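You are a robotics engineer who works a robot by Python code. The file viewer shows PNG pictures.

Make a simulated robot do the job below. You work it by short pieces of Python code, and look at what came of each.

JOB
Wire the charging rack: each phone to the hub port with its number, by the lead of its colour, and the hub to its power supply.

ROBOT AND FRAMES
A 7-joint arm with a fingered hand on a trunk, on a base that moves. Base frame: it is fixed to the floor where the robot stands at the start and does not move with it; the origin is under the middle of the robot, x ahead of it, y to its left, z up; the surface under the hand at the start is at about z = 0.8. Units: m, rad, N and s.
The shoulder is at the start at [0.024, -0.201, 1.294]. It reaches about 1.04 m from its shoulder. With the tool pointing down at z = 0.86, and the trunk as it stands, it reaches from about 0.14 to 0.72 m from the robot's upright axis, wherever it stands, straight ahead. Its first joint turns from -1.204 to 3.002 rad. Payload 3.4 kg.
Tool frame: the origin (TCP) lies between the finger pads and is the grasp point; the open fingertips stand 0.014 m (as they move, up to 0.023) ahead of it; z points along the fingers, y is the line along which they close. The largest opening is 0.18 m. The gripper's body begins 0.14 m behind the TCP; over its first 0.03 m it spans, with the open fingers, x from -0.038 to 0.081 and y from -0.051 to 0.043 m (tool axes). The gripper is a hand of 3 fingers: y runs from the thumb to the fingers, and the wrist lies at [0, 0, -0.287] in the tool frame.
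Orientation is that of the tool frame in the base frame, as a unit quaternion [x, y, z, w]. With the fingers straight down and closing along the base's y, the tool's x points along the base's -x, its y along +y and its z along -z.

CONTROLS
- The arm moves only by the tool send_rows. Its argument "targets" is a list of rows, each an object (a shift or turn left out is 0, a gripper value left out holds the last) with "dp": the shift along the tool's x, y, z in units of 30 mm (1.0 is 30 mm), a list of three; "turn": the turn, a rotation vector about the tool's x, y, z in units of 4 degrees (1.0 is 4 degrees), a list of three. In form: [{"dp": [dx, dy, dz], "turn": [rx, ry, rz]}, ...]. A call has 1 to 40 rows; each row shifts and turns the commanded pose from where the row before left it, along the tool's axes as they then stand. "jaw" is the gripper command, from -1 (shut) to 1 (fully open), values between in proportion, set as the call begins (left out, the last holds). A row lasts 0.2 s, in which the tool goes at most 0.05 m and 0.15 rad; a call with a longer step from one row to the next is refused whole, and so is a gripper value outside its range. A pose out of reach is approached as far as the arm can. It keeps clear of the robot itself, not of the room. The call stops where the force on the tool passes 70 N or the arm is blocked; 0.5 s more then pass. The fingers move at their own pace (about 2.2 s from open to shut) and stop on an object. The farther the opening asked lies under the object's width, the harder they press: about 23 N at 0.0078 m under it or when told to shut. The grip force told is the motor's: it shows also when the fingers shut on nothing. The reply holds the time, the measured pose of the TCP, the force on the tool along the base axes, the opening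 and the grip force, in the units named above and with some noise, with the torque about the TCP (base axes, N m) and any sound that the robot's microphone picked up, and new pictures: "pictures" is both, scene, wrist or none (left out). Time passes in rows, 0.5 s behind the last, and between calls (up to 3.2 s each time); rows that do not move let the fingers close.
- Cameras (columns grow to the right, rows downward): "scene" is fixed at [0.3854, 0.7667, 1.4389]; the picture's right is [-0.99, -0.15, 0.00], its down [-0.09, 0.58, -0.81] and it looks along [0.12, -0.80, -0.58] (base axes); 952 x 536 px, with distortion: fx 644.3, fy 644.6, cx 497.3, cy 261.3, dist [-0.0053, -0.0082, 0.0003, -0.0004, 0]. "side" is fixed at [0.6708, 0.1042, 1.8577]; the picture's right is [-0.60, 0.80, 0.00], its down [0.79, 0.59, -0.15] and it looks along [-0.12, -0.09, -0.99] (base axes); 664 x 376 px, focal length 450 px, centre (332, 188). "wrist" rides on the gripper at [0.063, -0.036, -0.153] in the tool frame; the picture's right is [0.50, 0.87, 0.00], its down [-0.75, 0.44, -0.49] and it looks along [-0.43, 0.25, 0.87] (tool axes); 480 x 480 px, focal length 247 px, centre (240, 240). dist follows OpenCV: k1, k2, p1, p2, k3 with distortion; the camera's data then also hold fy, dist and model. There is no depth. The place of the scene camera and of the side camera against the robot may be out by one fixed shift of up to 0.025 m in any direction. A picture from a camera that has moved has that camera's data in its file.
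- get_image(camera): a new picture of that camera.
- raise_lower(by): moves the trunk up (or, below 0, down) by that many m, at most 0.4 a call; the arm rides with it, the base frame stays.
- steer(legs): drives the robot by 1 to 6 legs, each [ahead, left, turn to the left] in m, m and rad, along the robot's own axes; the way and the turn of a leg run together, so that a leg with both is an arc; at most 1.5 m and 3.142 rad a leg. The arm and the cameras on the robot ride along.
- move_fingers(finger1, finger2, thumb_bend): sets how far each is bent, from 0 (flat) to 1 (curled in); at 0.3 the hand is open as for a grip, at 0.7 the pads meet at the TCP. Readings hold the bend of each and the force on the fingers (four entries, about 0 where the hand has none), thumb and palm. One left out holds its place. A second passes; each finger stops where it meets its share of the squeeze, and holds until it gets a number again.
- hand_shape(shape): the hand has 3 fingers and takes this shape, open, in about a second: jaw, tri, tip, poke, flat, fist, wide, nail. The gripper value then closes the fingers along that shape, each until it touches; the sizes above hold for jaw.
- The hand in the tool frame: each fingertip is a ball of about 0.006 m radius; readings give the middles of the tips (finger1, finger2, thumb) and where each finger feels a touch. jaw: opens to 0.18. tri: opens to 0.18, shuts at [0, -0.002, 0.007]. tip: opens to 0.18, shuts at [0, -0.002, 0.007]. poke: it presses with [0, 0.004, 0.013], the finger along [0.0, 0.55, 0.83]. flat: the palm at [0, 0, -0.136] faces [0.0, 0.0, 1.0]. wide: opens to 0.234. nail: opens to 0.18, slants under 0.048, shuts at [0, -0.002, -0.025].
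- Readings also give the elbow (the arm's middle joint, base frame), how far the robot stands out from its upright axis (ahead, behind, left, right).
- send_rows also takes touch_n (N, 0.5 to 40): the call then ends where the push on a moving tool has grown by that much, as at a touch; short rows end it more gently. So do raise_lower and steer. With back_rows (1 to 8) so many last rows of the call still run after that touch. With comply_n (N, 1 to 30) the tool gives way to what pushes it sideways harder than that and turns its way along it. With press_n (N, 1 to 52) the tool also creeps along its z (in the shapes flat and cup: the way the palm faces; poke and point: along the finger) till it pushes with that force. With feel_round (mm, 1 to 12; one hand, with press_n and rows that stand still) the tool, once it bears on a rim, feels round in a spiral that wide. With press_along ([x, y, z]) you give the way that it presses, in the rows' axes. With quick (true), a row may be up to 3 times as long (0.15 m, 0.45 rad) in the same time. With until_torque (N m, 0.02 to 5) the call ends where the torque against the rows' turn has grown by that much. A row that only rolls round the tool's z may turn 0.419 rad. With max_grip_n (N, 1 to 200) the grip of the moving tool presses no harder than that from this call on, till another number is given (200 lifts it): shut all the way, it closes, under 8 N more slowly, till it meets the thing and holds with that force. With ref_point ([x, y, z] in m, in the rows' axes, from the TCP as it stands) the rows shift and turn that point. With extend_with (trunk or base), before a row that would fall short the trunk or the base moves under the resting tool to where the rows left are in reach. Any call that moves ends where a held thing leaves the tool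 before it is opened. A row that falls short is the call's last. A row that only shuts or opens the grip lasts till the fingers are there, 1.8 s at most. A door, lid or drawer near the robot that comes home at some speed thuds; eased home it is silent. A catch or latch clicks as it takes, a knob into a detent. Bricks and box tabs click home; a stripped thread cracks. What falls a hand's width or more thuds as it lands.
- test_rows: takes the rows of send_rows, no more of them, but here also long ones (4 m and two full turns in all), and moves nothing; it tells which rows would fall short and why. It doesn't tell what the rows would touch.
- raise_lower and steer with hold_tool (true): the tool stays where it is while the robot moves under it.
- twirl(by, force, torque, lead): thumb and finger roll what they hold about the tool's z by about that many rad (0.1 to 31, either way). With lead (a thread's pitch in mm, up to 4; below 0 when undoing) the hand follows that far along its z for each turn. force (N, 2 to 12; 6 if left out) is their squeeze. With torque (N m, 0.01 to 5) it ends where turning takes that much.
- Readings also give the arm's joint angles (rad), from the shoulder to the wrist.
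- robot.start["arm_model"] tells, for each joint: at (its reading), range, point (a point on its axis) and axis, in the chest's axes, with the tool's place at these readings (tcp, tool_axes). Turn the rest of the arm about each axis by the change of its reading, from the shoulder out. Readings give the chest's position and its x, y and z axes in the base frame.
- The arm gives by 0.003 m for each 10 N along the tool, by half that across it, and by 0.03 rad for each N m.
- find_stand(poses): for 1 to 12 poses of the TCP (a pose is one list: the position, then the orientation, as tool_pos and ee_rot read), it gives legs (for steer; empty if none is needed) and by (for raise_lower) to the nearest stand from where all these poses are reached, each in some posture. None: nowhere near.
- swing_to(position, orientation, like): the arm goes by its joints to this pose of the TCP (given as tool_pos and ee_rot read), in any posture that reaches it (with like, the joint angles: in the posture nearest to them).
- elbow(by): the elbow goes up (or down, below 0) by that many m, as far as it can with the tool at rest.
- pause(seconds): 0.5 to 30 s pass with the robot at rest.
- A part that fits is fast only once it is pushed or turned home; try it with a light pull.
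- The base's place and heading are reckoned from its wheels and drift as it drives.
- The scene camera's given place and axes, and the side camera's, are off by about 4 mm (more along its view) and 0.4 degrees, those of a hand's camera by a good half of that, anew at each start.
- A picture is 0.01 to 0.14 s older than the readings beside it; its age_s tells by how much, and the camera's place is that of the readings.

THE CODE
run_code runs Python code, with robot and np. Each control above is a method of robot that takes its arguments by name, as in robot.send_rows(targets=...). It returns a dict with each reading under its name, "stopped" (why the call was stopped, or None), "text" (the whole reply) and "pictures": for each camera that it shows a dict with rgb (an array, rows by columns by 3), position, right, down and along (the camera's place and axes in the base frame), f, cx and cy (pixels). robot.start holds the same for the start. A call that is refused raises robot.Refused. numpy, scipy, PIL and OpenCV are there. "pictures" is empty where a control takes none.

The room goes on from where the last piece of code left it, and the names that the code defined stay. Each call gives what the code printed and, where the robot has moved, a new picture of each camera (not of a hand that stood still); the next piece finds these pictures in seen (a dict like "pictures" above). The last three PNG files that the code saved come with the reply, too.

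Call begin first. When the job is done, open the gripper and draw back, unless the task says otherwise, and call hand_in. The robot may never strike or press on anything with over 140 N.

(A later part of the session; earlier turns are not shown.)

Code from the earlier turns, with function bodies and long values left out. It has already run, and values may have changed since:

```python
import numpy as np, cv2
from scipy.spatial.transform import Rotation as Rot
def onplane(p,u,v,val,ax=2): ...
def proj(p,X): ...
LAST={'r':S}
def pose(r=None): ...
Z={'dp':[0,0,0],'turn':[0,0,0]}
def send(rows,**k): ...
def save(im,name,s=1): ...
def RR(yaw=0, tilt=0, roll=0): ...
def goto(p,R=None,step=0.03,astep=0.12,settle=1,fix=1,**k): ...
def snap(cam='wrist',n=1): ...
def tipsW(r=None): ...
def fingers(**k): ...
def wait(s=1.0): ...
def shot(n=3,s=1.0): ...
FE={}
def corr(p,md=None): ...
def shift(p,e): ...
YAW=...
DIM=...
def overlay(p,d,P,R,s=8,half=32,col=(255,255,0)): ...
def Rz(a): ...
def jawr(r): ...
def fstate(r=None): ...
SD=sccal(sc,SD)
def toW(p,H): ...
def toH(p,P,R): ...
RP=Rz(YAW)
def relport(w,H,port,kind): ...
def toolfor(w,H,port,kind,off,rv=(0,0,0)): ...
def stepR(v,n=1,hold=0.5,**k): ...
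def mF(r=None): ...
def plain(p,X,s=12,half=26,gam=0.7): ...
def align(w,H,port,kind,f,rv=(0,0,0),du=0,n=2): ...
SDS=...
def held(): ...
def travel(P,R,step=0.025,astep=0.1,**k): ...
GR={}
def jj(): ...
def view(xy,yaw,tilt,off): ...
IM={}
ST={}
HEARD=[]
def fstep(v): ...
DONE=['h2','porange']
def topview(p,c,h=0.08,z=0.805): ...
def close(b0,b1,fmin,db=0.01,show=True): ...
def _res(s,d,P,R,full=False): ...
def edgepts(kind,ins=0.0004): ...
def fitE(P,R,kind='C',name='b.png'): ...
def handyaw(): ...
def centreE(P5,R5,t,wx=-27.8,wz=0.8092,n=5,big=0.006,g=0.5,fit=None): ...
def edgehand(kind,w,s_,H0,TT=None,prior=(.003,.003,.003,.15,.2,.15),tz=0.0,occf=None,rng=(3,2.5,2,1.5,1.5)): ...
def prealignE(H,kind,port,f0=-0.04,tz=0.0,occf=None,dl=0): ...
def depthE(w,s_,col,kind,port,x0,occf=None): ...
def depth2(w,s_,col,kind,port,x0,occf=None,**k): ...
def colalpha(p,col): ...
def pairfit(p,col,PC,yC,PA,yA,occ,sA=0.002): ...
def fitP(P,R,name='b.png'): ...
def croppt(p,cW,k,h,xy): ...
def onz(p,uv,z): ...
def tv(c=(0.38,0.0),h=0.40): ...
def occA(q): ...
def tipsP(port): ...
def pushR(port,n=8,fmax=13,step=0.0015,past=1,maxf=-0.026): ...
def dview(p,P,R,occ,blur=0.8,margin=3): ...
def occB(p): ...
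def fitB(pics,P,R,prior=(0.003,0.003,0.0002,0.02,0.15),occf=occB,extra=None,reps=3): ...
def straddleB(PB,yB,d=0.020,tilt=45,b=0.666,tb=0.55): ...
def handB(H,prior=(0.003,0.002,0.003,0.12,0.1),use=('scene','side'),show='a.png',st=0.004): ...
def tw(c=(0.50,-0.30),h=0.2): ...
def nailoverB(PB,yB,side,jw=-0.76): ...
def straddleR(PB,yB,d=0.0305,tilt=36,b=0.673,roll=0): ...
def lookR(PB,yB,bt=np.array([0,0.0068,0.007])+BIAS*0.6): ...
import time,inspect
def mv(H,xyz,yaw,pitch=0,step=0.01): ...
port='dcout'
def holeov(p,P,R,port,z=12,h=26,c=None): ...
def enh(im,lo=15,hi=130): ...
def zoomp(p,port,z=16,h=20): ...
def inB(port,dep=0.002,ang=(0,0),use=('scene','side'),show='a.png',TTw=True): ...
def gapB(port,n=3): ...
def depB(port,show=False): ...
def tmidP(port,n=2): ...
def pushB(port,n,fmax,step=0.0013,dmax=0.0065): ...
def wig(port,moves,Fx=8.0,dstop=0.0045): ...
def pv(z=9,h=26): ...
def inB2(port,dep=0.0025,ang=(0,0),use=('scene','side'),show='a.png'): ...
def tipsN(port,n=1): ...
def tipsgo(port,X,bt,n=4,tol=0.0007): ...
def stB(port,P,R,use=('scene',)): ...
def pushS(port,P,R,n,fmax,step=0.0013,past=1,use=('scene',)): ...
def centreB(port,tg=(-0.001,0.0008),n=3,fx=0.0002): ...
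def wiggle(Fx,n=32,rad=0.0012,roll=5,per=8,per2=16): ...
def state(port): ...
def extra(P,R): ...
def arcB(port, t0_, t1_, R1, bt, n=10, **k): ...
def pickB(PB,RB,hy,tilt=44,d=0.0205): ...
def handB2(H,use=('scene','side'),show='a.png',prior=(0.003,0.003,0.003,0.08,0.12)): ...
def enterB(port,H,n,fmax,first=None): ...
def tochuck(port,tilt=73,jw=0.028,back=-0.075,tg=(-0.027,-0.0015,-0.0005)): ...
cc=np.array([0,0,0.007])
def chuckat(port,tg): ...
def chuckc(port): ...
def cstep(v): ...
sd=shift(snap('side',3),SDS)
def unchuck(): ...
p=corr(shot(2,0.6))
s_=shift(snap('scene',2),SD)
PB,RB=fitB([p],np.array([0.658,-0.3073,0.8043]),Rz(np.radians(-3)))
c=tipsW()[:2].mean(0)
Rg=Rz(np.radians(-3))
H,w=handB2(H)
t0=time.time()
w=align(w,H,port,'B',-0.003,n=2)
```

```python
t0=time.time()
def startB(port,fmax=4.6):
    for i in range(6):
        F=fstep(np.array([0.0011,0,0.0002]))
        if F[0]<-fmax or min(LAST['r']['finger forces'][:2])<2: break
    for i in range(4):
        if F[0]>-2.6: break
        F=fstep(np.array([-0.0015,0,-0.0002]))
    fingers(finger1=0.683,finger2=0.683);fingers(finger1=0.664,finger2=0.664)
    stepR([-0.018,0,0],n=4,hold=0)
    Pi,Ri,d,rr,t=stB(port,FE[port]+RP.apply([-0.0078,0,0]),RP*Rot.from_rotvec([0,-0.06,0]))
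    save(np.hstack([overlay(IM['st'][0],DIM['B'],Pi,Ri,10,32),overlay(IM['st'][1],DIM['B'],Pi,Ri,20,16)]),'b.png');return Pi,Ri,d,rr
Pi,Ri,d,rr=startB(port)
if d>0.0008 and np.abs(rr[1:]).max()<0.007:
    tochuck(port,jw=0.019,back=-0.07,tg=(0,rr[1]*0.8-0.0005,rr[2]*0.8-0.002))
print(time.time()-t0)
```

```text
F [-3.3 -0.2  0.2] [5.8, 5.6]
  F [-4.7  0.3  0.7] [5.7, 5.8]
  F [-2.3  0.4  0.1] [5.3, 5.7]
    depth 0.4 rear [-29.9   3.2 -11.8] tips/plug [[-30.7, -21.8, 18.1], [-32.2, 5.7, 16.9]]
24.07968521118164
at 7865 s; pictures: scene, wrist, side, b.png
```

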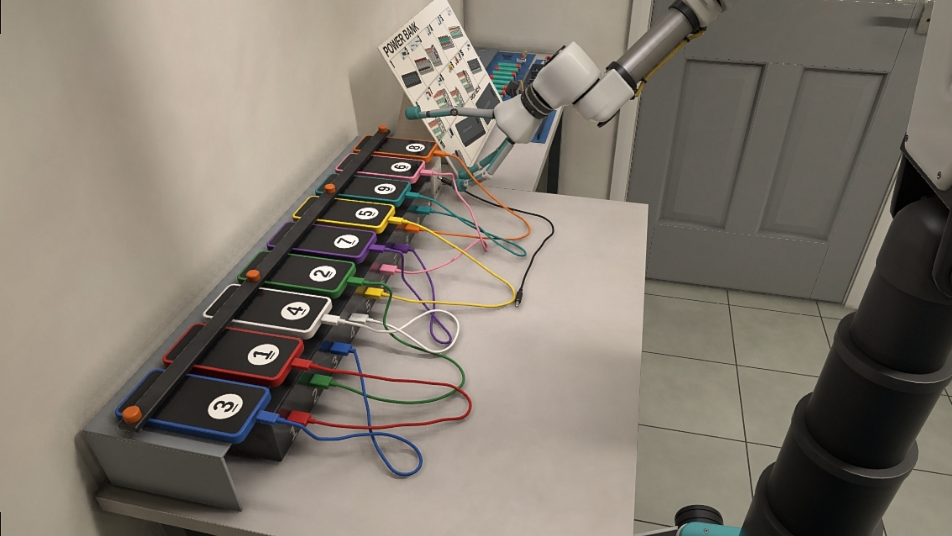

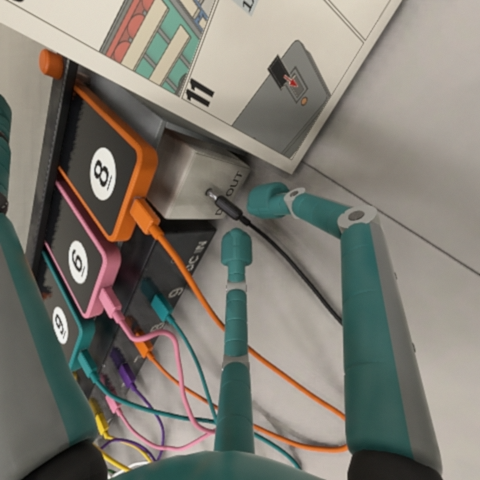

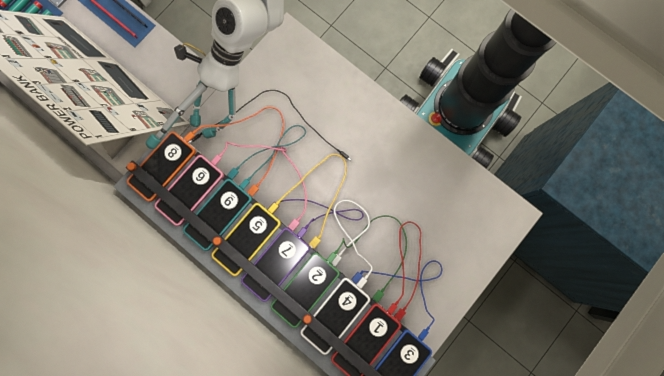

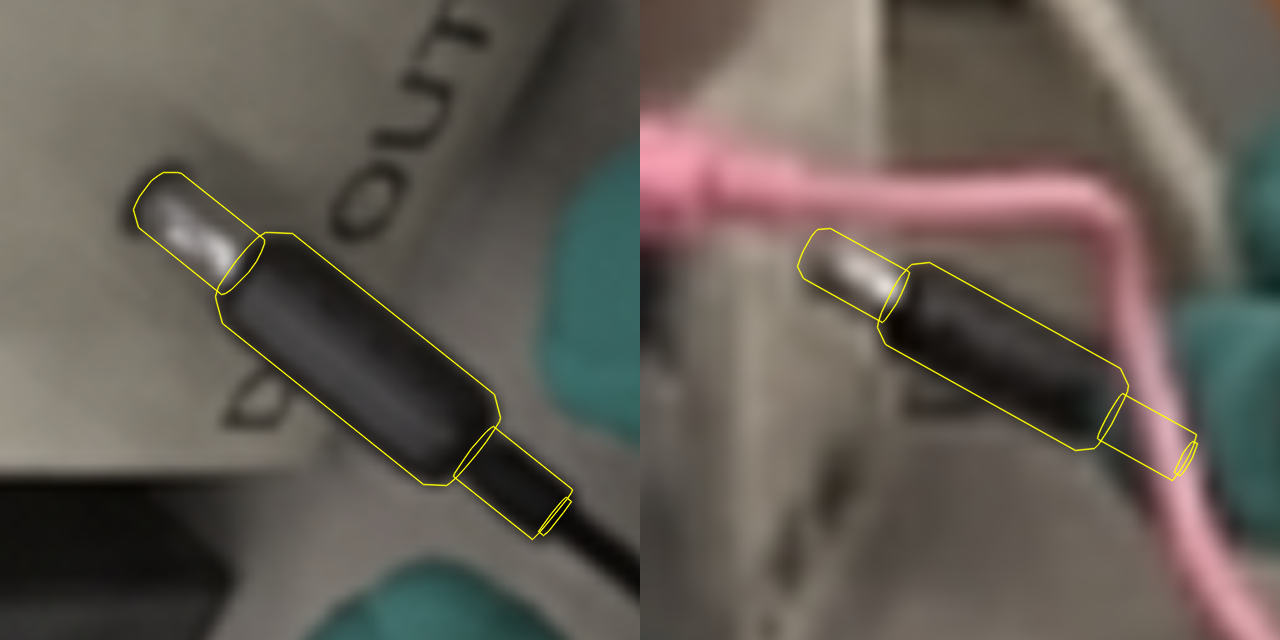

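```python
t0=time.time()
def droopick(port,Pi,Ri,dz=-0.0005,d=0.0185):
    e=Ri.as_euler('ZYX',degrees=True);Rh=RR(e[0],min(58,41-e[1]),-90);bt2=np.array([-0.0003,0.0048,0.0075])
    Xw=Pi+Ri.apply([-d,0,dz])+RP.apply([0,-0.001,0])
    r=travel(Xw+Ri.apply([-0.014,0,0.016])-Rh.apply(bt2),Rh,step=0.006,astep=0.07,touch_n=2.5)
    r=goto(Xw+Ri.apply([-0.002,0,0.001])-Rh.apply(bt2),Rh,fix=0,step=0.003,touch_n=1.5);print(r['stopped'])
    X=RP.inv().apply(Xw-FE[port]);print((X*1e3).round(1))
    for i in range(3):
        wait(0.5);P,R=pose();t=RP.inv().apply(P+R.apply(bt2)-FE[port]);er=X-t;print('  mid',(t*1e3).round(1))
        if np.abs(er).max()<0.0008 or i==2: break
        stepR(er*0.65,hold=0)
    ST['F0']=mF(wait(0.5));close(0.676,0.692,1.6,db=0.0075);print((mF(wait(0.5))-ST['F0']).round(1))
    w=corr(shot(2,0.5));s_=shift(snap('scene',2),SD);save(np.hstack([overlay(w,DIM['B'],Pi,Ri,10,32),overlay(s_,DIM['B'],Pi,Ri,20,16)]),'a.png')
droopick(port,Pi,Ri);print(time.time()-t0)
```

```text
None
[-25.1   1.7 -10.3]
  mid [-27.    1.9  -9.7]
  mid [-27.    2.   -9.6]
  mid [-27.3   1.2 -11.9]
0.676 [[11.7, 6.2, 6.7], [-11.8, 6.2, 7.1]] [0.1, 0.0] [0.67, 0.67] [0.8263 0.8261]
0.683 [[10.7, 5.3, 8.2], [-10.2, 4.9, 7.7]] [2.5, 2.5] [0.68, 0.68] [0.826  0.8267]
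[-0.6  0.4 -0.1]
21.689722537994385
at 7874 s; pictures: scene, wrist, side, a.png
```

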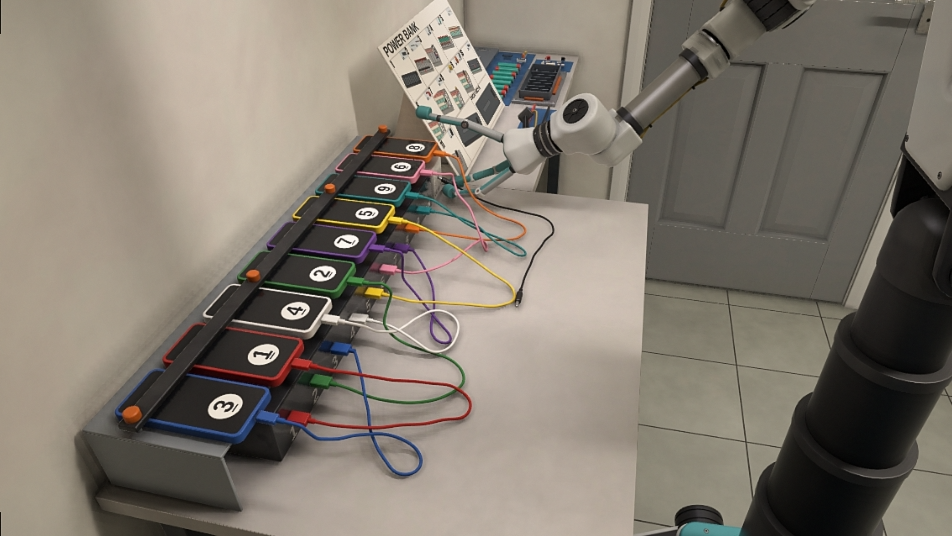

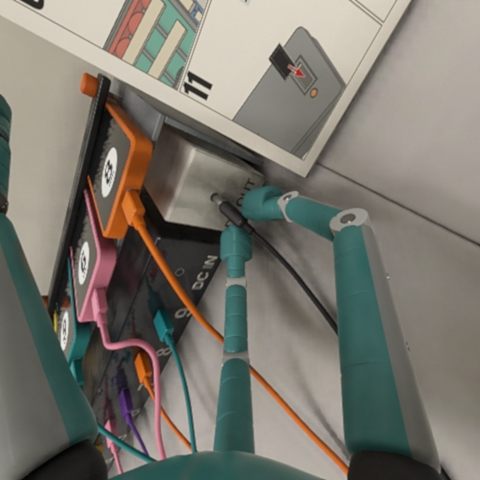

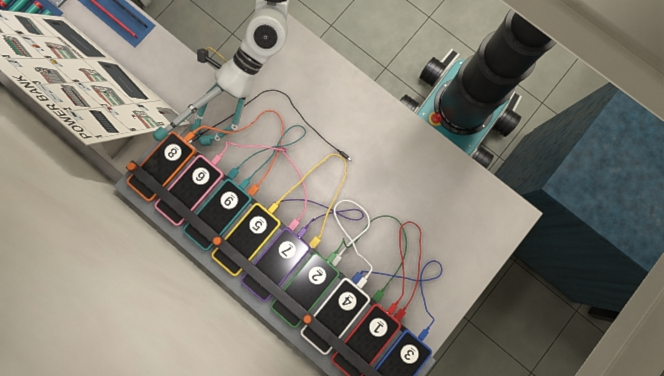

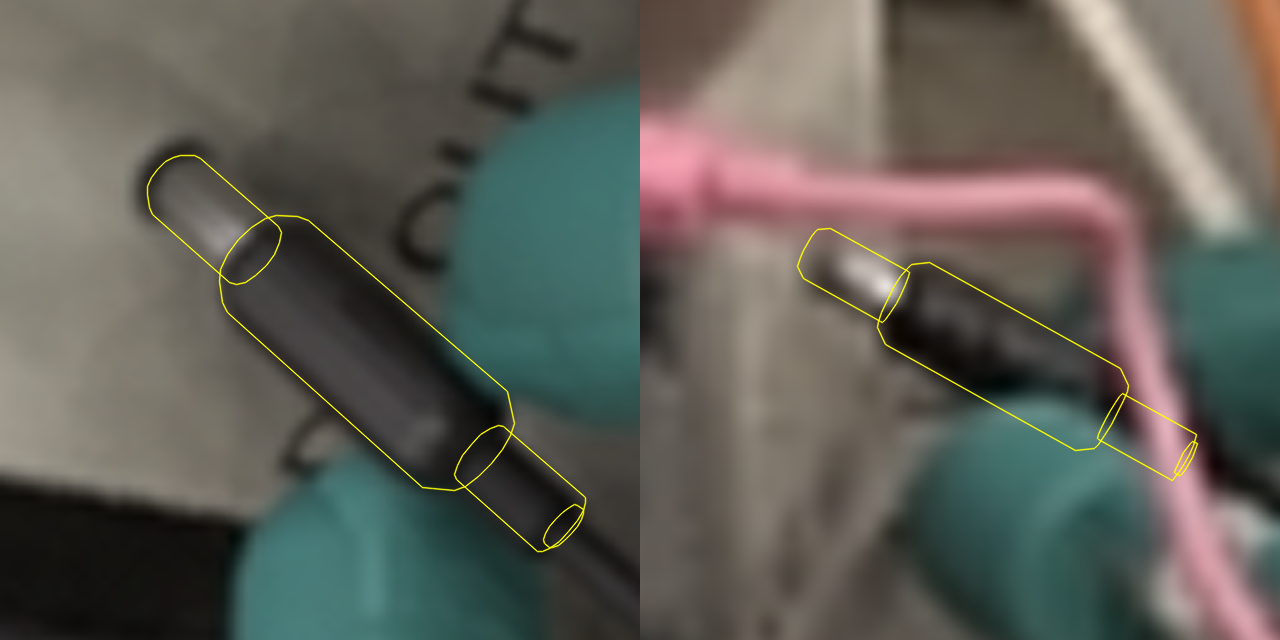

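```python
t0=time.time()
P,R=pose();bt3=np.array([0,0.005,0.0078]);t=RP.inv().apply(P+R.apply(bt3)-FE[port]);L=np.linalg.norm(t);print((t*1e3).round(1))
r=arcB(port,t,np.array([-L+0.0012,-0.003,0.0]),RR(np.degrees(YAW),40,-90),bt3,n=12);print(r['stopped'])
F,d,t,i1=state(port);fstate()
if F[0]<-1.0: F=fstep(np.array([-0.001,0,0]))
close(0.692,0.692,1);T=np.array(LAST['r']['fingertips'])
if min(LAST['r']['finger forces'][:2])<5 and abs(T[0,1]-T[1,1])<0.0025: close(0.700,0.700,1)
F,d,t,i2=state(port);save(np.hstack([i1,i2]),'a.png');print(time.time()-t0)
```

```text
[-27.4   0.8 -12.3]
None
F [-2.1  0.1 -0.9] ff [3.1, 3.0] depth 0.7 touch [-27.5  -2.7  -0.8] []
tips [[9.0, 6.4, 6.8], [-9.6, 6.2, 7.9], [0.1, -137.5, -15.4]] f 3.1 3.0 0.0 g 3.0 w 0.1315 F [-1.71, -0.17, -0.58] z 0.8478
  F [-1.1  0.3 -0.7] [2.7, 2.7]
0.692 [[9.0, 2.8, 6.7], [-9.6, 2.8, 7.6]] [6.4, 6.5] [0.69, 0.69] [0.841  0.8403]
F [-2.2  0.5 -1.1] ff [6.4, 6.6] depth 1.5 touch [-27.1  -1.3   1.1] []
21.092198371887207
at 7882 s; pictures: scene, wrist, side, a.png
```

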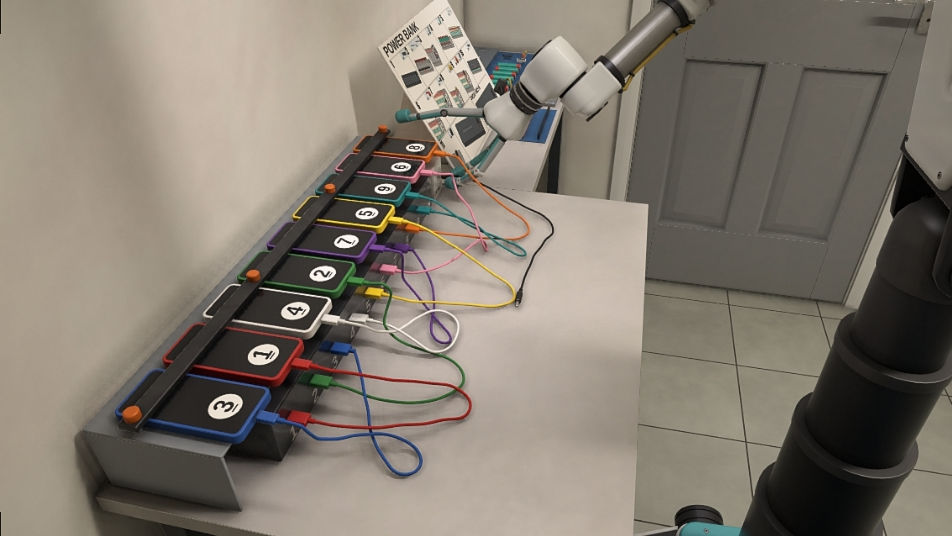

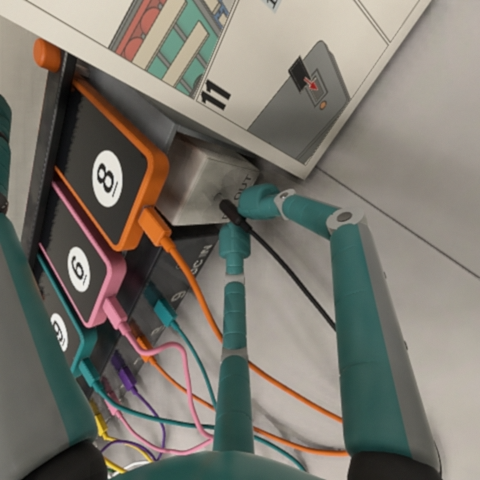

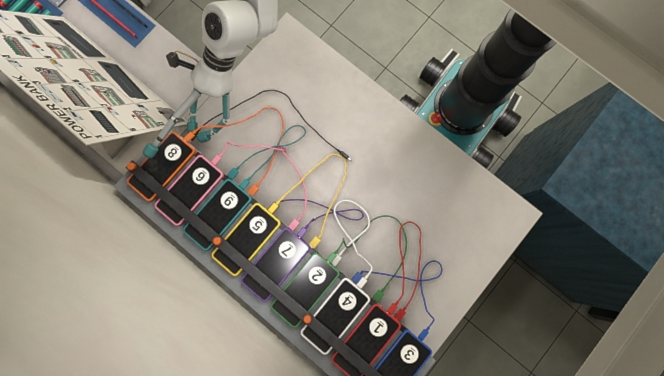

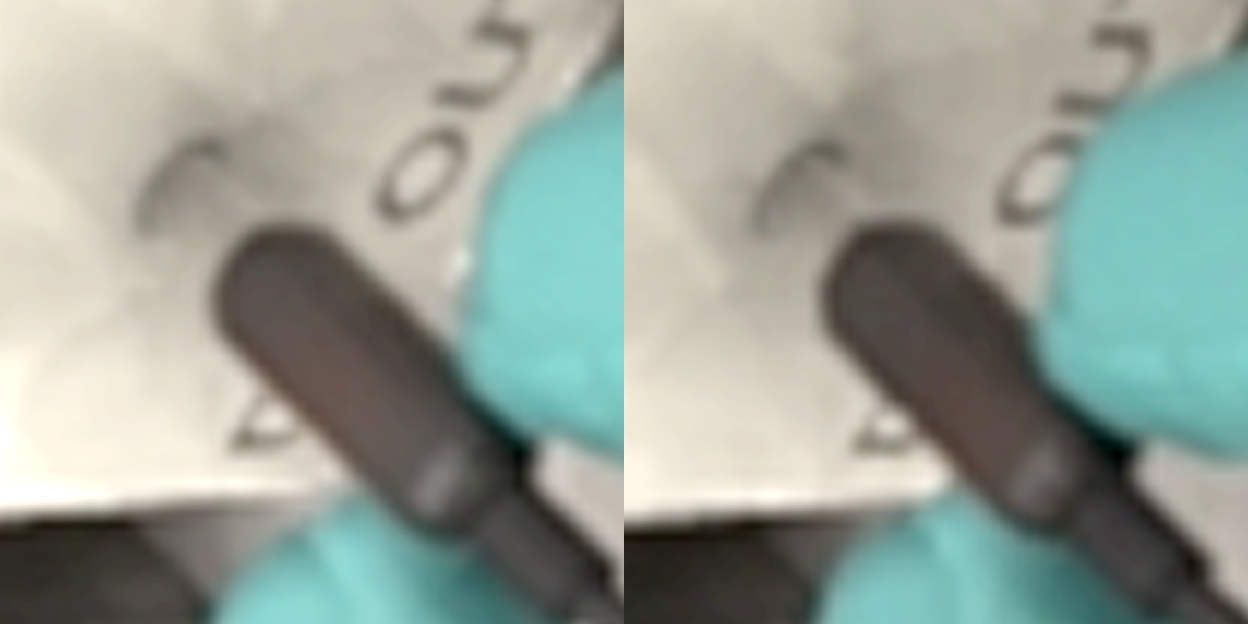

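```python
t0=time.time()
F=fstep(np.array([0.0008,0.0004,-0.0012]))
Pi,Ri,d,rr=startB(port,fmax=5.3)
if d>0.0008 and np.abs(rr[1:]).max()<0.007:
    tochuck(port,jw=0.019,back=-0.07,tg=(0,rr[1]*0.8-0.0005,rr[2]*0.8-0.002))
print(time.time()-t0)
```

```text
F [-2.6  0.4 -0.6] [6.4, 6.6]
  F [-4.   0.1 -0.7] [6.3, 6.3]
  F [-5.2  0.2 -0.5] [6.4, 6.5]
  F [-5.5 -0.1 -0.3] [6.5, 6.4]
  F [-4.8 -0.  -0.9] [6.4, 6.4]
  F [-3.4  0.3 -1.2] [6.0, 6.1]
  F [-1.3  0.2 -1.1] [5.8, 6.2]
    depth 1.6 rear [-31.2  -0.4  -3.5] tips/plug [[-41.7, -13.8, 2.7], [-40.7, 13.4, 4.4]]
None
None
tips [[15.5, 9.9, 7.2], [-15.8, 10.0, 7.3], [0.2, -18.8, 7.0]] f 0.1 0.1 0.0 g 0.0 w 0.0255 F [0.05, -0.1, -0.03] z 0.8498
q [0.09, 1.13, -0.95, 1.38, -1.48, -0.6, -0.37] elbow [0.08, -0.38, 1.2]
None [[ 0.6161 -0.3289  0.8229]
 [ 0.618  -0.2977  0.8227]
 [ 0.6252 -0.3141  0.8503]]
45.02248454093933
at 7905 s; pictures: scene, wrist, side, b.png, a.png
```

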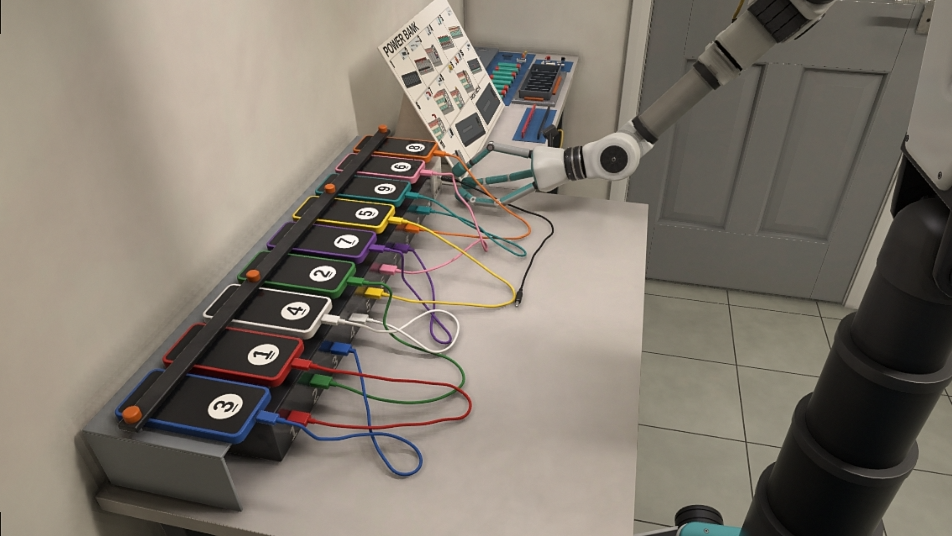

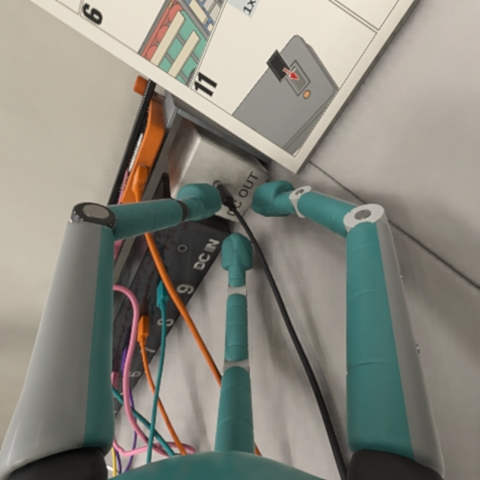

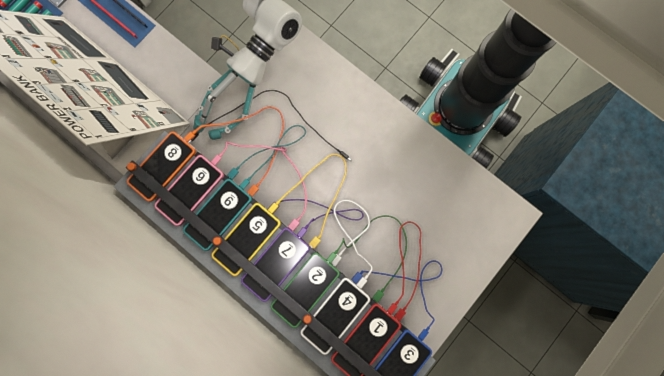

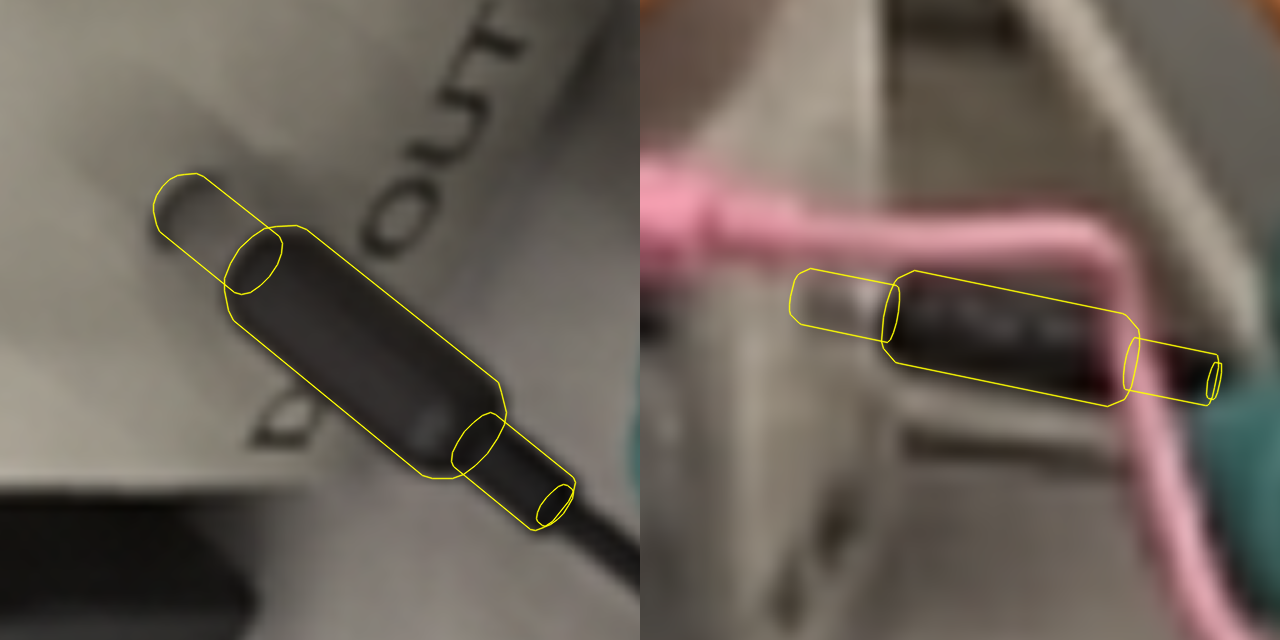

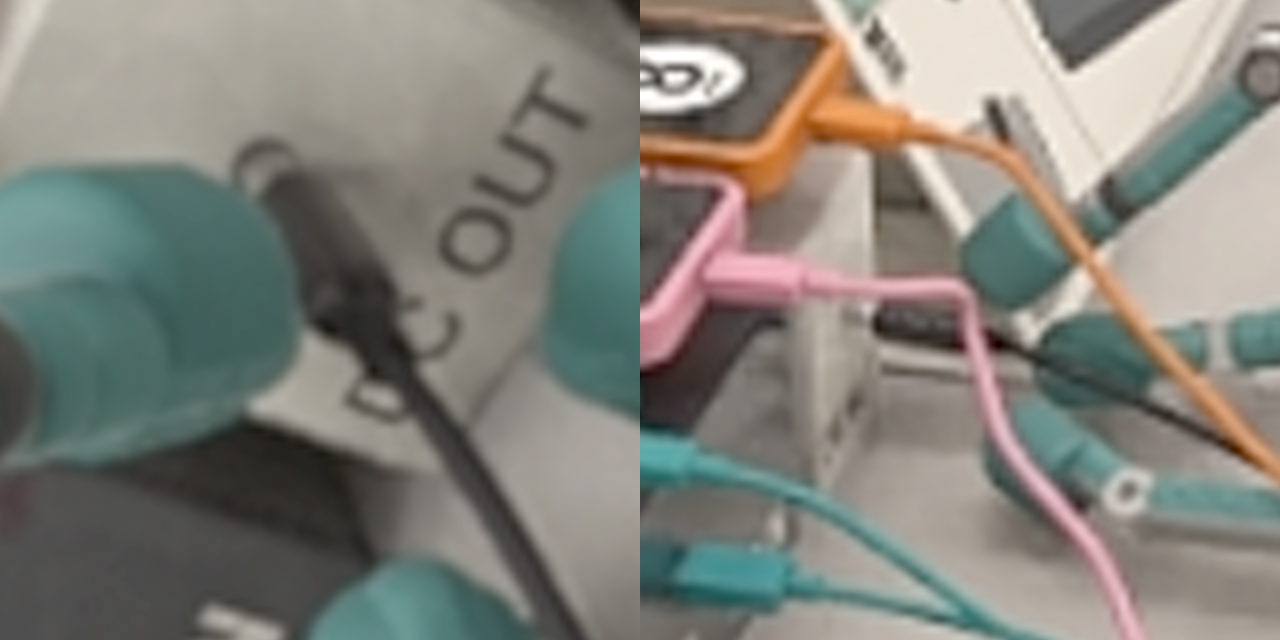

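```python
t0=time.time()
def chuckat(port,tg):
    Rh=pose()[1]
    r=goto(FE[port]+RP.apply(tg)-Rh.apply(cc),Rh,fix=0,step=0.004,touch_n=1.5);print(r['stopped'])
    for i in range(4):
        wait(0.5);P,R=pose();t=RP.inv().apply(P+R.apply(cc)-FE[port]);e=np.array(tg)-t;print('  c',(t*1e3).round(1))
        if (np.abs(e[1:]).max()<0.0008 and abs(e[0])<0.002) or i==3: break
        stepR(e*0.6,hold=0)
def chuckc(port):
    tt=LAST['r'].get('touch') or [None]*3
    tt=np.array([t if t is not None else [np.nan]*3 for t in tt]);P,R=pose();c=np.array([tt[:2,0].mean(),tt[2,1]+0.0052,tt[:,2].mean()])
    return RP.inv().apply(P+R.apply(c)-FE[port])
chuckat(port,(-0.0245,-0.0012,-0.0040))
ST['F0']=mF(wait(0.6));ST['n0']=len(HEARD)
send([Z]*4,jaw=-1,max_grip_n=6);r=wait(0.6);fstate();print(r.get('touch'),(mF()-ST['F0']).round(1),(chuckc(port)*1e3).round(1))
def cshow(port):
    w=corr(shot(1,0.5));s_=shift(snap('scene',3),SD);c=FE[port]+RP.apply([-0.018,0,0]);save(np.hstack([enh(plain(w,c,10,32),5,150),plain(s_,c,16,20)]),'a.png')
cshow(port);print(time.time()-t0)
```

```text
None
  c [-23.9  -1.2  -1.8]
  c [-25.4  -2.2  -3.3]
  c [-25.3  -2.2  -3.2]
  c [-24.4  -1.6  -3.7]
tips [[10.4, 5.9, 6.2], [-8.4, 3.4, 7.1], [0.3, -11.8, 6.4]] f 4.3 3.7 4.3 g 3.9 w 0.0116 F [0.87, -0.46, 0.47] z 0.8378
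[[0.0062, 0.0026, 0.0061], [-0.0037, 0.0044, 0.0076], [0.0, -0.0079, 0.0078]] [0.7 0.2 0.4] [-23.3  -2.4  -0.7]
20.081395149230957
at 7914 s; pictures: scene, wrist, side, a.png
```

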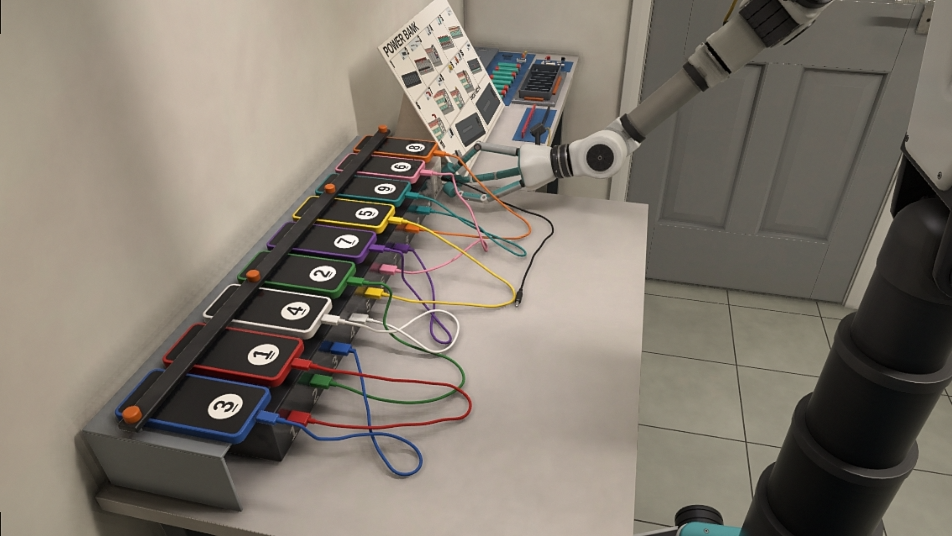

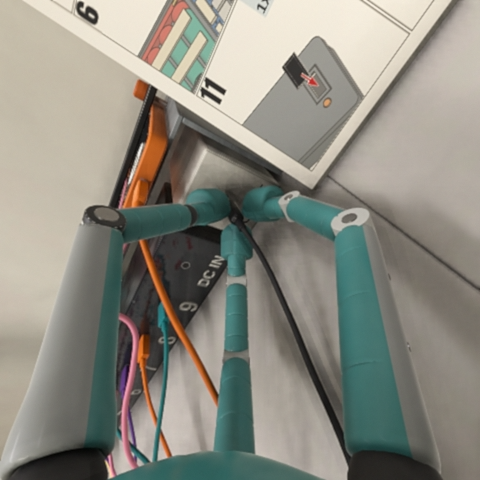

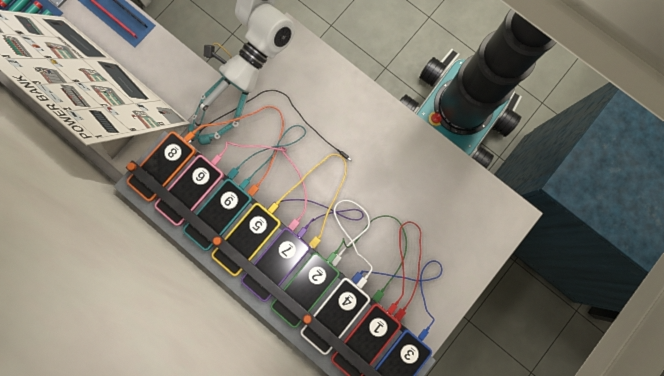

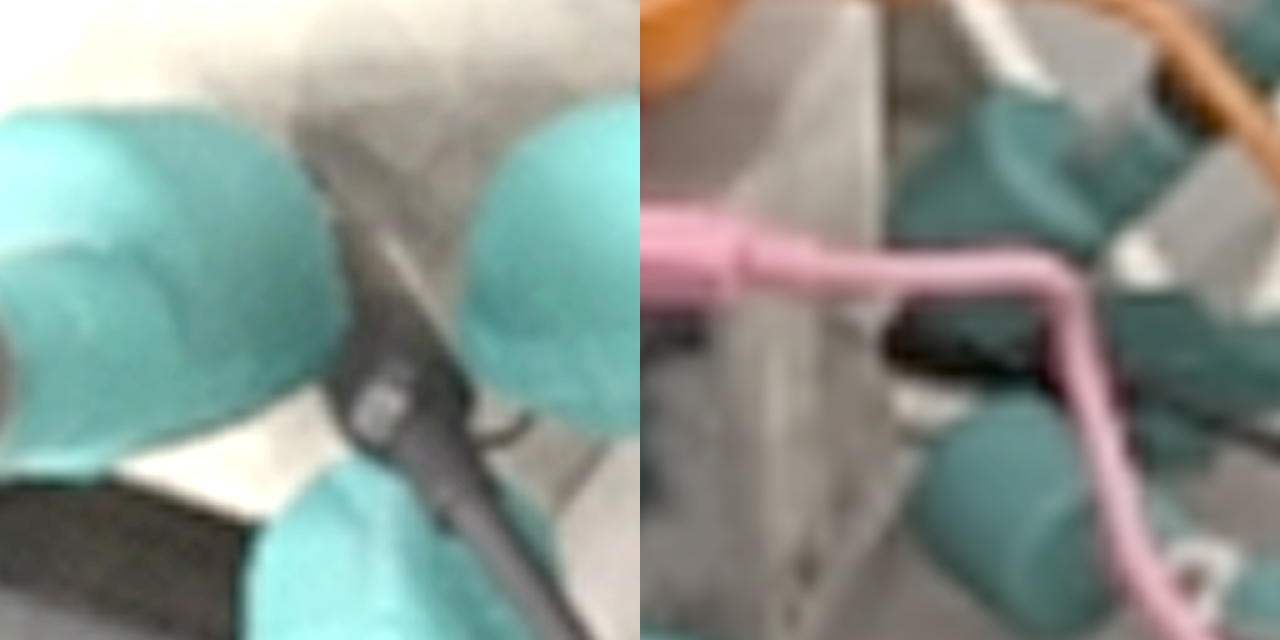

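```python
t0=time.time()
F,c=cstep([0.0012,0.0005,0.0005])
send([Z]*3,jaw=-1,max_grip_n=12);F,c=cstep([0.001,0,0.0003]);fstate()
def cpush(port,n,fmax,step=0.0015,past=1):
    c=chuckc(port);n0=len(HEARD);sn=None
    for i in range(n):
        if not np.isfinite(c).all(): break
        F,c=cstep([step,np.clip(0.5*(-0.001-c[1]),-0.0008,0.0008),np.clip(0.5*(0.0005-c[2]),-0.0008,0.0008)])
        ff=LAST['r']['finger forces'];cap=0.45*(ff[0]+ff[1]+ff[4])
        if len(HEARD)>n0 and sn is None: sn=i
        if F[0]<-min(fmax,cap) or (sn is not None and i>=sn+past) or c[0]>-0.013: break
    fstate();cshow(port)
cpush(port,9,13);print(time.time()-t0)
```

```text
F [-0.7  0.2  0.8] 4.5 3.7 4.2 c [-24.1  -0.6  -1.4] []
  F [-1.7  0.7  1.4] 9.9 7.7 13.1 c [-23.1  -2.6  -2. ] []
tips [[7.2, 5.9, 6.9], [-3.8, 5.3, 6.1], [0.1, -10.4, 5.9]] f 9.9 7.7 13.1 g 11.2 w 0.0107 F [-1.46, 0.22, 1.48] z 0.8376
  F [-3.8  0.7  1. ] 10.5 7.5 14.0 c [-23.   -2.2  -1.8] []
  F [-5.5  0.9  0.5] 11.0 7.1 14.4 c [-20.8  -1.7  -0.1] []
  F [-5.3  0.8  2. ] 9.1 9.1 13.1 c [-20.5  -0.4   1.3] []
  F [-7.4  1.4  2. ] 9.3 9.3 13.4 c [-19.7  -0.9  -0.7] []
  F [-9.2  0.7  1.6] 9.4 9.4 13.2 c [-19.1   1.6   0.1] []
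  F [-10.4   1.3   2.1] 9.5 9.5 14.1 c [-18.7  -0.1  -0.4] []
   HEARD snap at 7925.3
  F [-8.5  1.5  1.3] 9.3 9.4 13.4 c [-15.6   0.9  -0.6] [(7925.3, 'snap')]
  F [-9.4  2.5  2.4] 9.1 9.9 14.6 c [-15.6  -1.6   0.9] [(7925.3, 'snap')]
tips [[5.9, 8.6, 6.1], [-2.3, 4.3, 5.2], [-0.1, -9.1, 4.9]] f 9.1 9.9 14.6 g 12.0 w 0.0118 F [-8.95, 2.88, 2.5] z 0.8403
26.679138898849487
at 7928 s; pictures: scene, wrist, side, a.png
```

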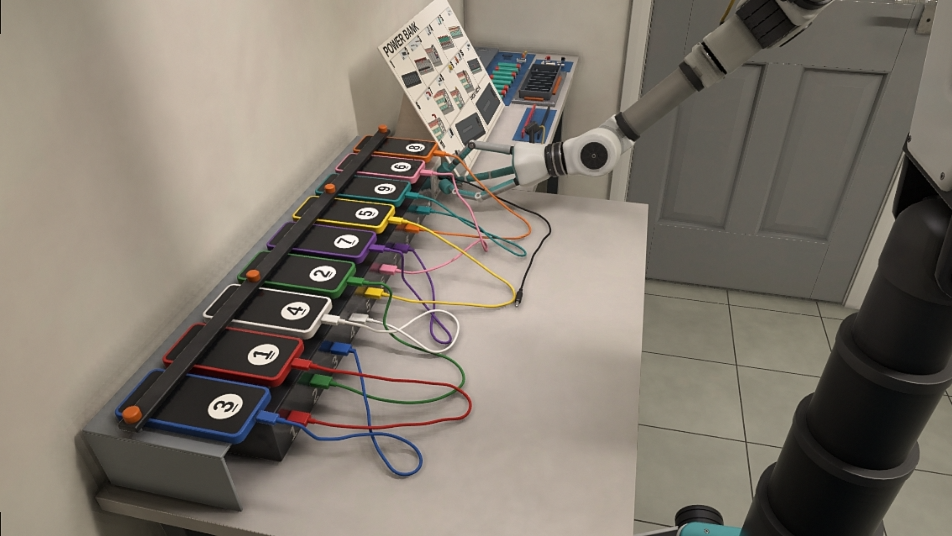

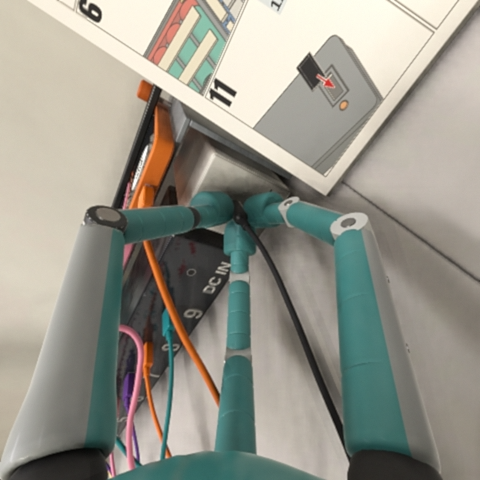

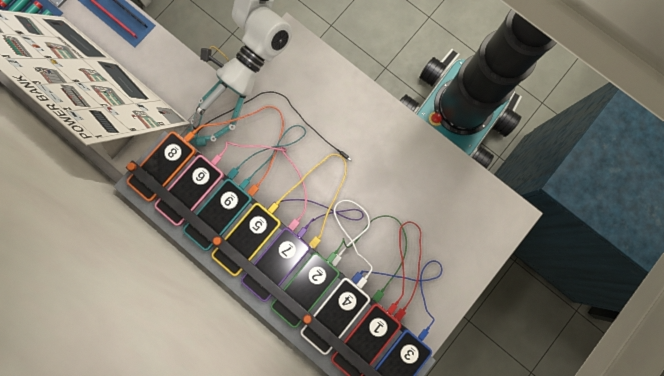

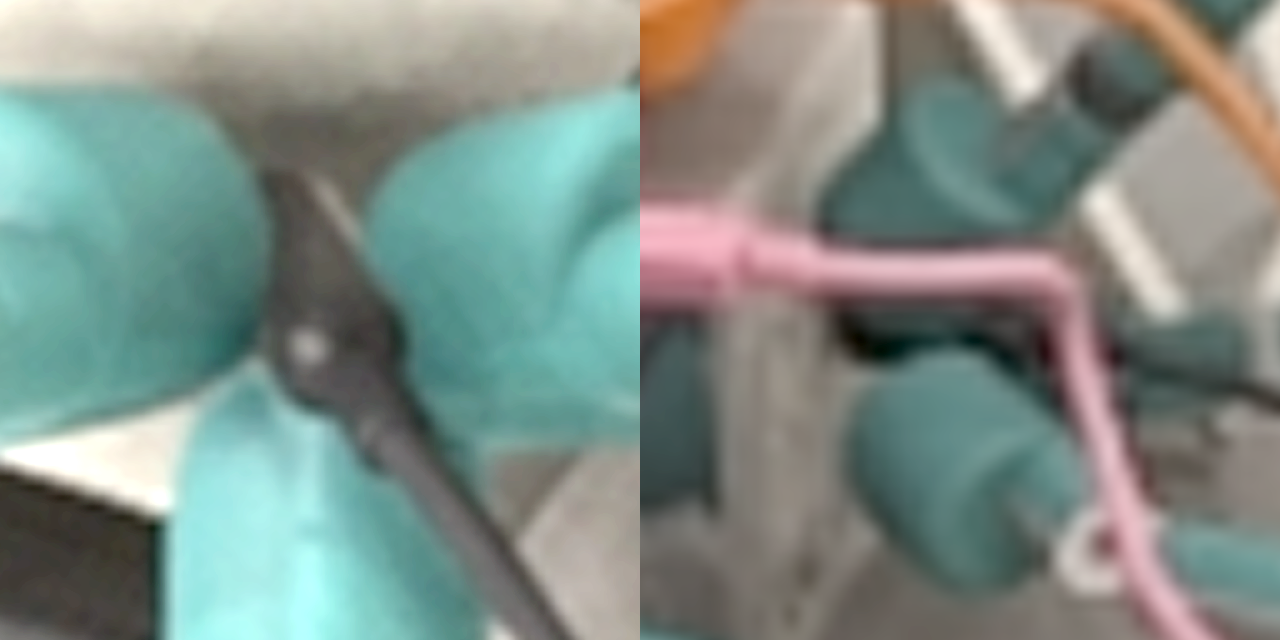

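```python
t0=time.time()
for i in range(2):
    F,c=cstep([0.0012,0.0012,0.0006])
    if F[0]<-12.5: break
for i in range(4):
    F,c=cstep([-0.0012,np.clip(0.0004*F[1],-0.001,0.001),np.clip(0.0003*F[2],-0.001,0.001)])
    if F[0]>-5: break
send([Z]*4,jaw=jawr(0.015));fstate()
r=stepR([-0.04,0.002,0.0],n=8,hold=0,touch_n=3);print(r['stopped'])
w=corr(shot(2,0.5));s_=shift(snap('scene',3),SD);c=FE[port]+RP.apply([-0.012,0,0]);Pf=FE[port].copy()
save(np.hstack([overlay(w,DIM['B'],Pf,RP,10,32),overlay(s_,DIM['B'],Pf,RP,20,16),plain(s_,c,16,20)]),'a.png'); print(time.time()-t0)
```

```text
F [-9.7  1.9  0.8] 9.5 10.0 13.0 c [-15.4  -0.3   1.5] [(7925.3, 'snap')]
  F [-11.3   0.7   1.3] 9.8 9.8 13.1 c [-14.3  -0.6   0.8] [(7925.3, 'snap')]
  F [-7.6  0.9  0.5] 9.7 9.7 12.5 c [-15.3  -0.5   0.4] [(7925.3, 'snap')]
  F [-4.7  0.2 -1.5] 10.3 9.5 11.4 c [-14.4  -0.8   1. ] [(7925.3, 'snap')]
tips [[14.4, 8.0, 7.0], [-13.0, 7.4, 7.2], [0.2, -16.6, 7.4]] f 0.1 0.0 0.0 g 0.0 w 0.0196 F [-0.67, -0.15, -0.45] z 0.8418
None
23.44240665435791
at 7937 s; pictures: scene, wrist, side, a.png
```

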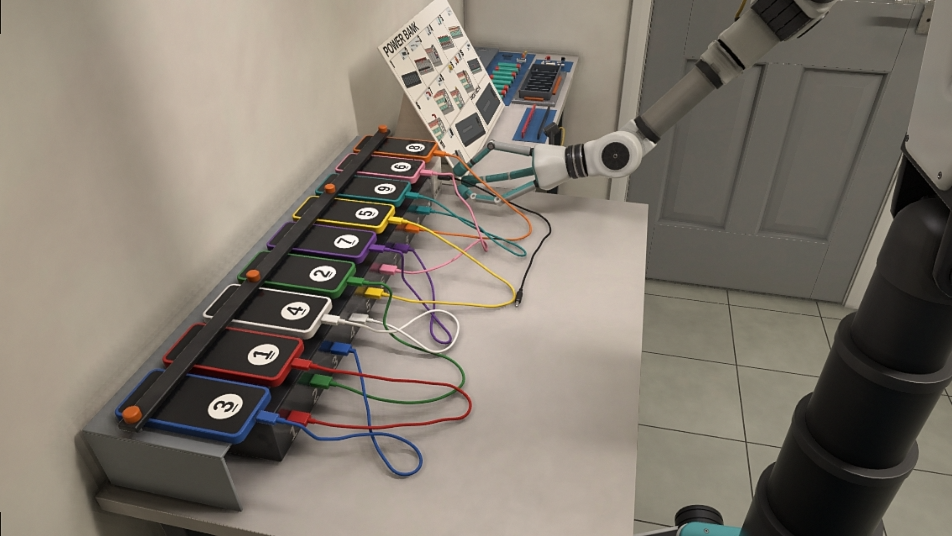

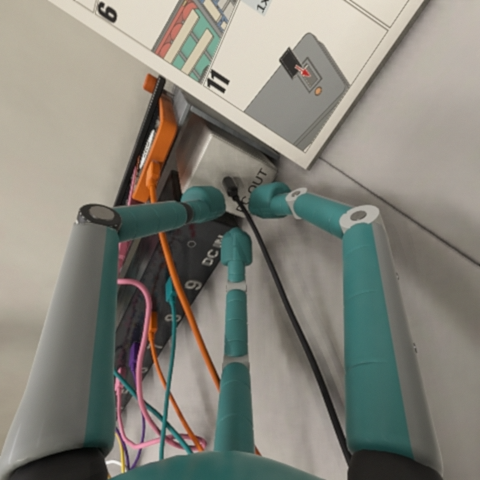

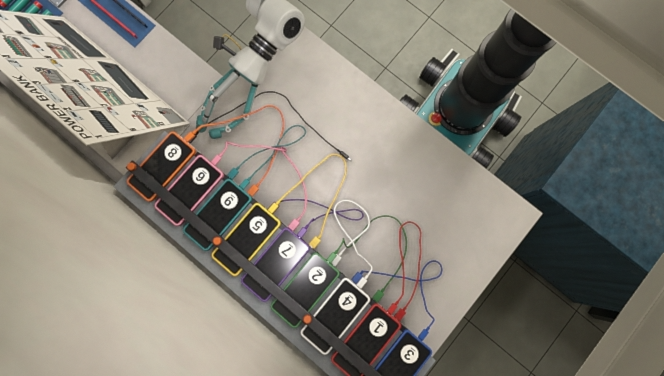

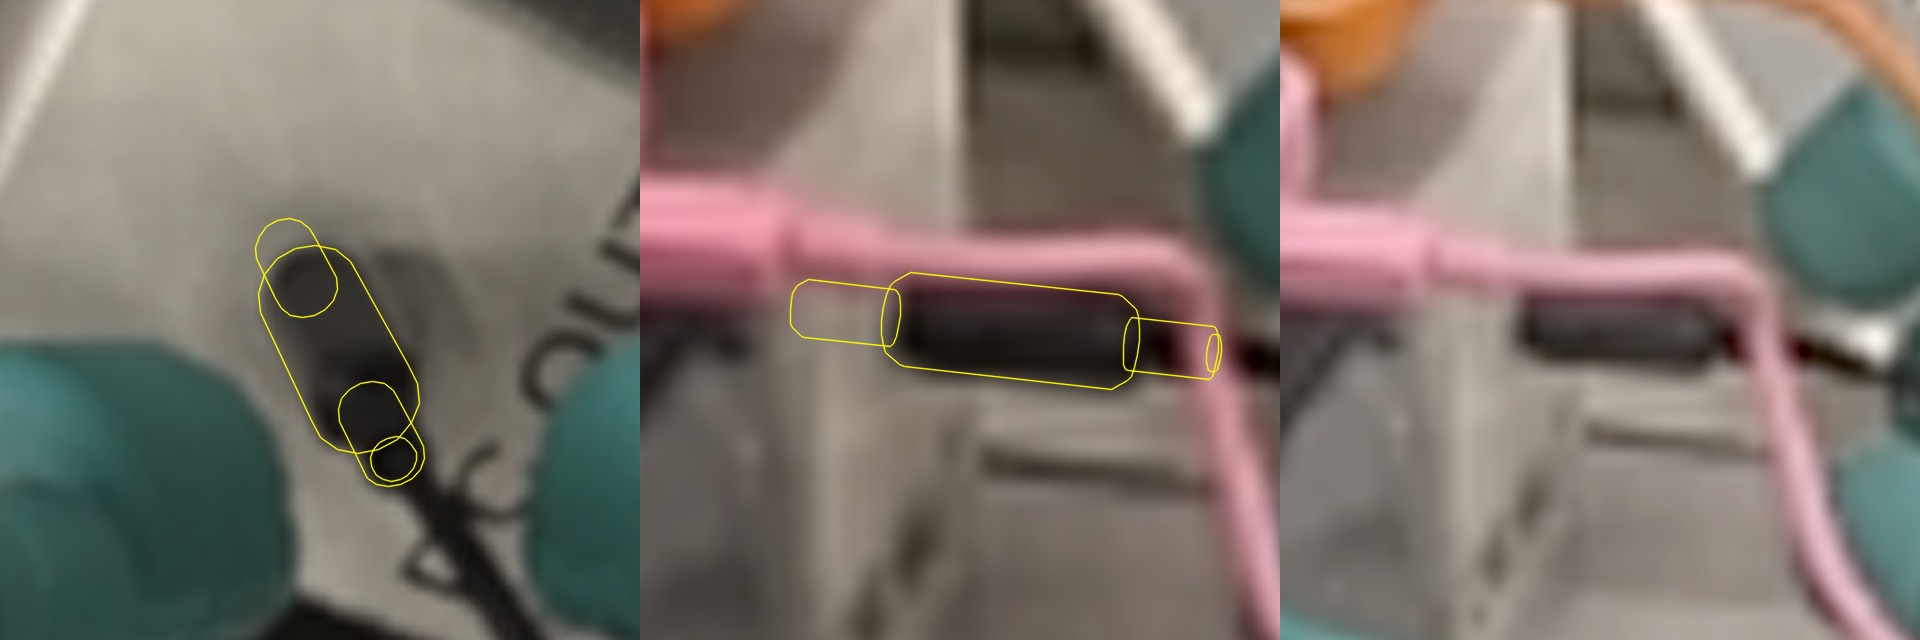

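```python
t0=time.time()
DONE['dcout']='black'
send([Z]*2,jaw=jawr(0.022),max_grip_n=24)
r=stepR([-0.05,0.004,0.0],n=6,hold=0,touch_n=3)
for i in range(3):
    fingers(finger1=0.64,finger2=0.64,thumb_bend=0.0)
    if LAST['r']['bend'][2]<0.02: break
r=travel(np.array([0.50,-0.31,0.875]),RR(-3,55,-90),step=0.012,astep=0.1);print(r['stopped'],r['force'])
r=travel(np.array([0.44,-0.20,0.92]),RR(20,44,-90),step=0.025,astep=0.12)
fingers(finger1=0.668,finger2=0.668)
p=view([0.475,-0.01],55,42,(-0.06,0.04,0.075));s_=shift(snap('scene',2),SD);sd=shift(snap('side',2),SDS)
save(np.hstack([topview(p,[0.475,-0.02],0.12,0.8043),topview(sd,[0.475,-0.02],0.12,0.8043),topview(s_,[0.475,-0.02],0.12,0.8043)]),'a.png');jj();print(time.time()-t0)
```

```text
Traceback (most recent call last):
  File "code814", line 2, in <module>
    DONE['dcout']='black'
    ~~~~^^^^^^^^^
TypeError: list indices must be integers or slices, not str
at 7937 s; pictures: none, as the robot has not moved
```

```python
t0=time.time()
send([Z]*2,jaw=jawr(0.022),max_grip_n=24)
r=stepR([-0.05,0.004,0.0],n=6,hold=0,touch_n=3)
for i in range(3):
    fingers(finger1=0.64,finger2=0.64,thumb_bend=0.0)
    if LAST['r']['bend'][2]<0.02: break
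r=travel(np.array([0.50,-0.31,0.875]),RR(-3,55,-90),step=0.012,astep=0.1);print(r['stopped'],r['force'])
r=travel(np.array([0.44,-0.20,0.92]),RR(20,44,-90),step=0.025,astep=0.12)
fingers(finger1=0.668,finger2=0.668)
p=view([0.475,-0.01],55,42,(-0.06,0.04,0.075));s_=shift(snap('scene',2),SD);sd=shift(snap('side',2),SDS)
save(np.hstack([topview(p,[0.475,-0.02],0.12,0.8043),topview(sd,[0.475,-0.02],0.12,0.8043),topview(s_,[0.475,-0.02],0.12,0.8043)]),'a.png');jj();print(time.time()-t0)
```

```text
None [0.5, -0.2, -0.7]
q [0.4, 1.38, -1.41, 2.23, 0.26, -0.29, -2.62] elbow [0.09, -0.41, 1.28]
22.3893039226532
at 7953 s; pictures: scene, wrist, side, a.png
```

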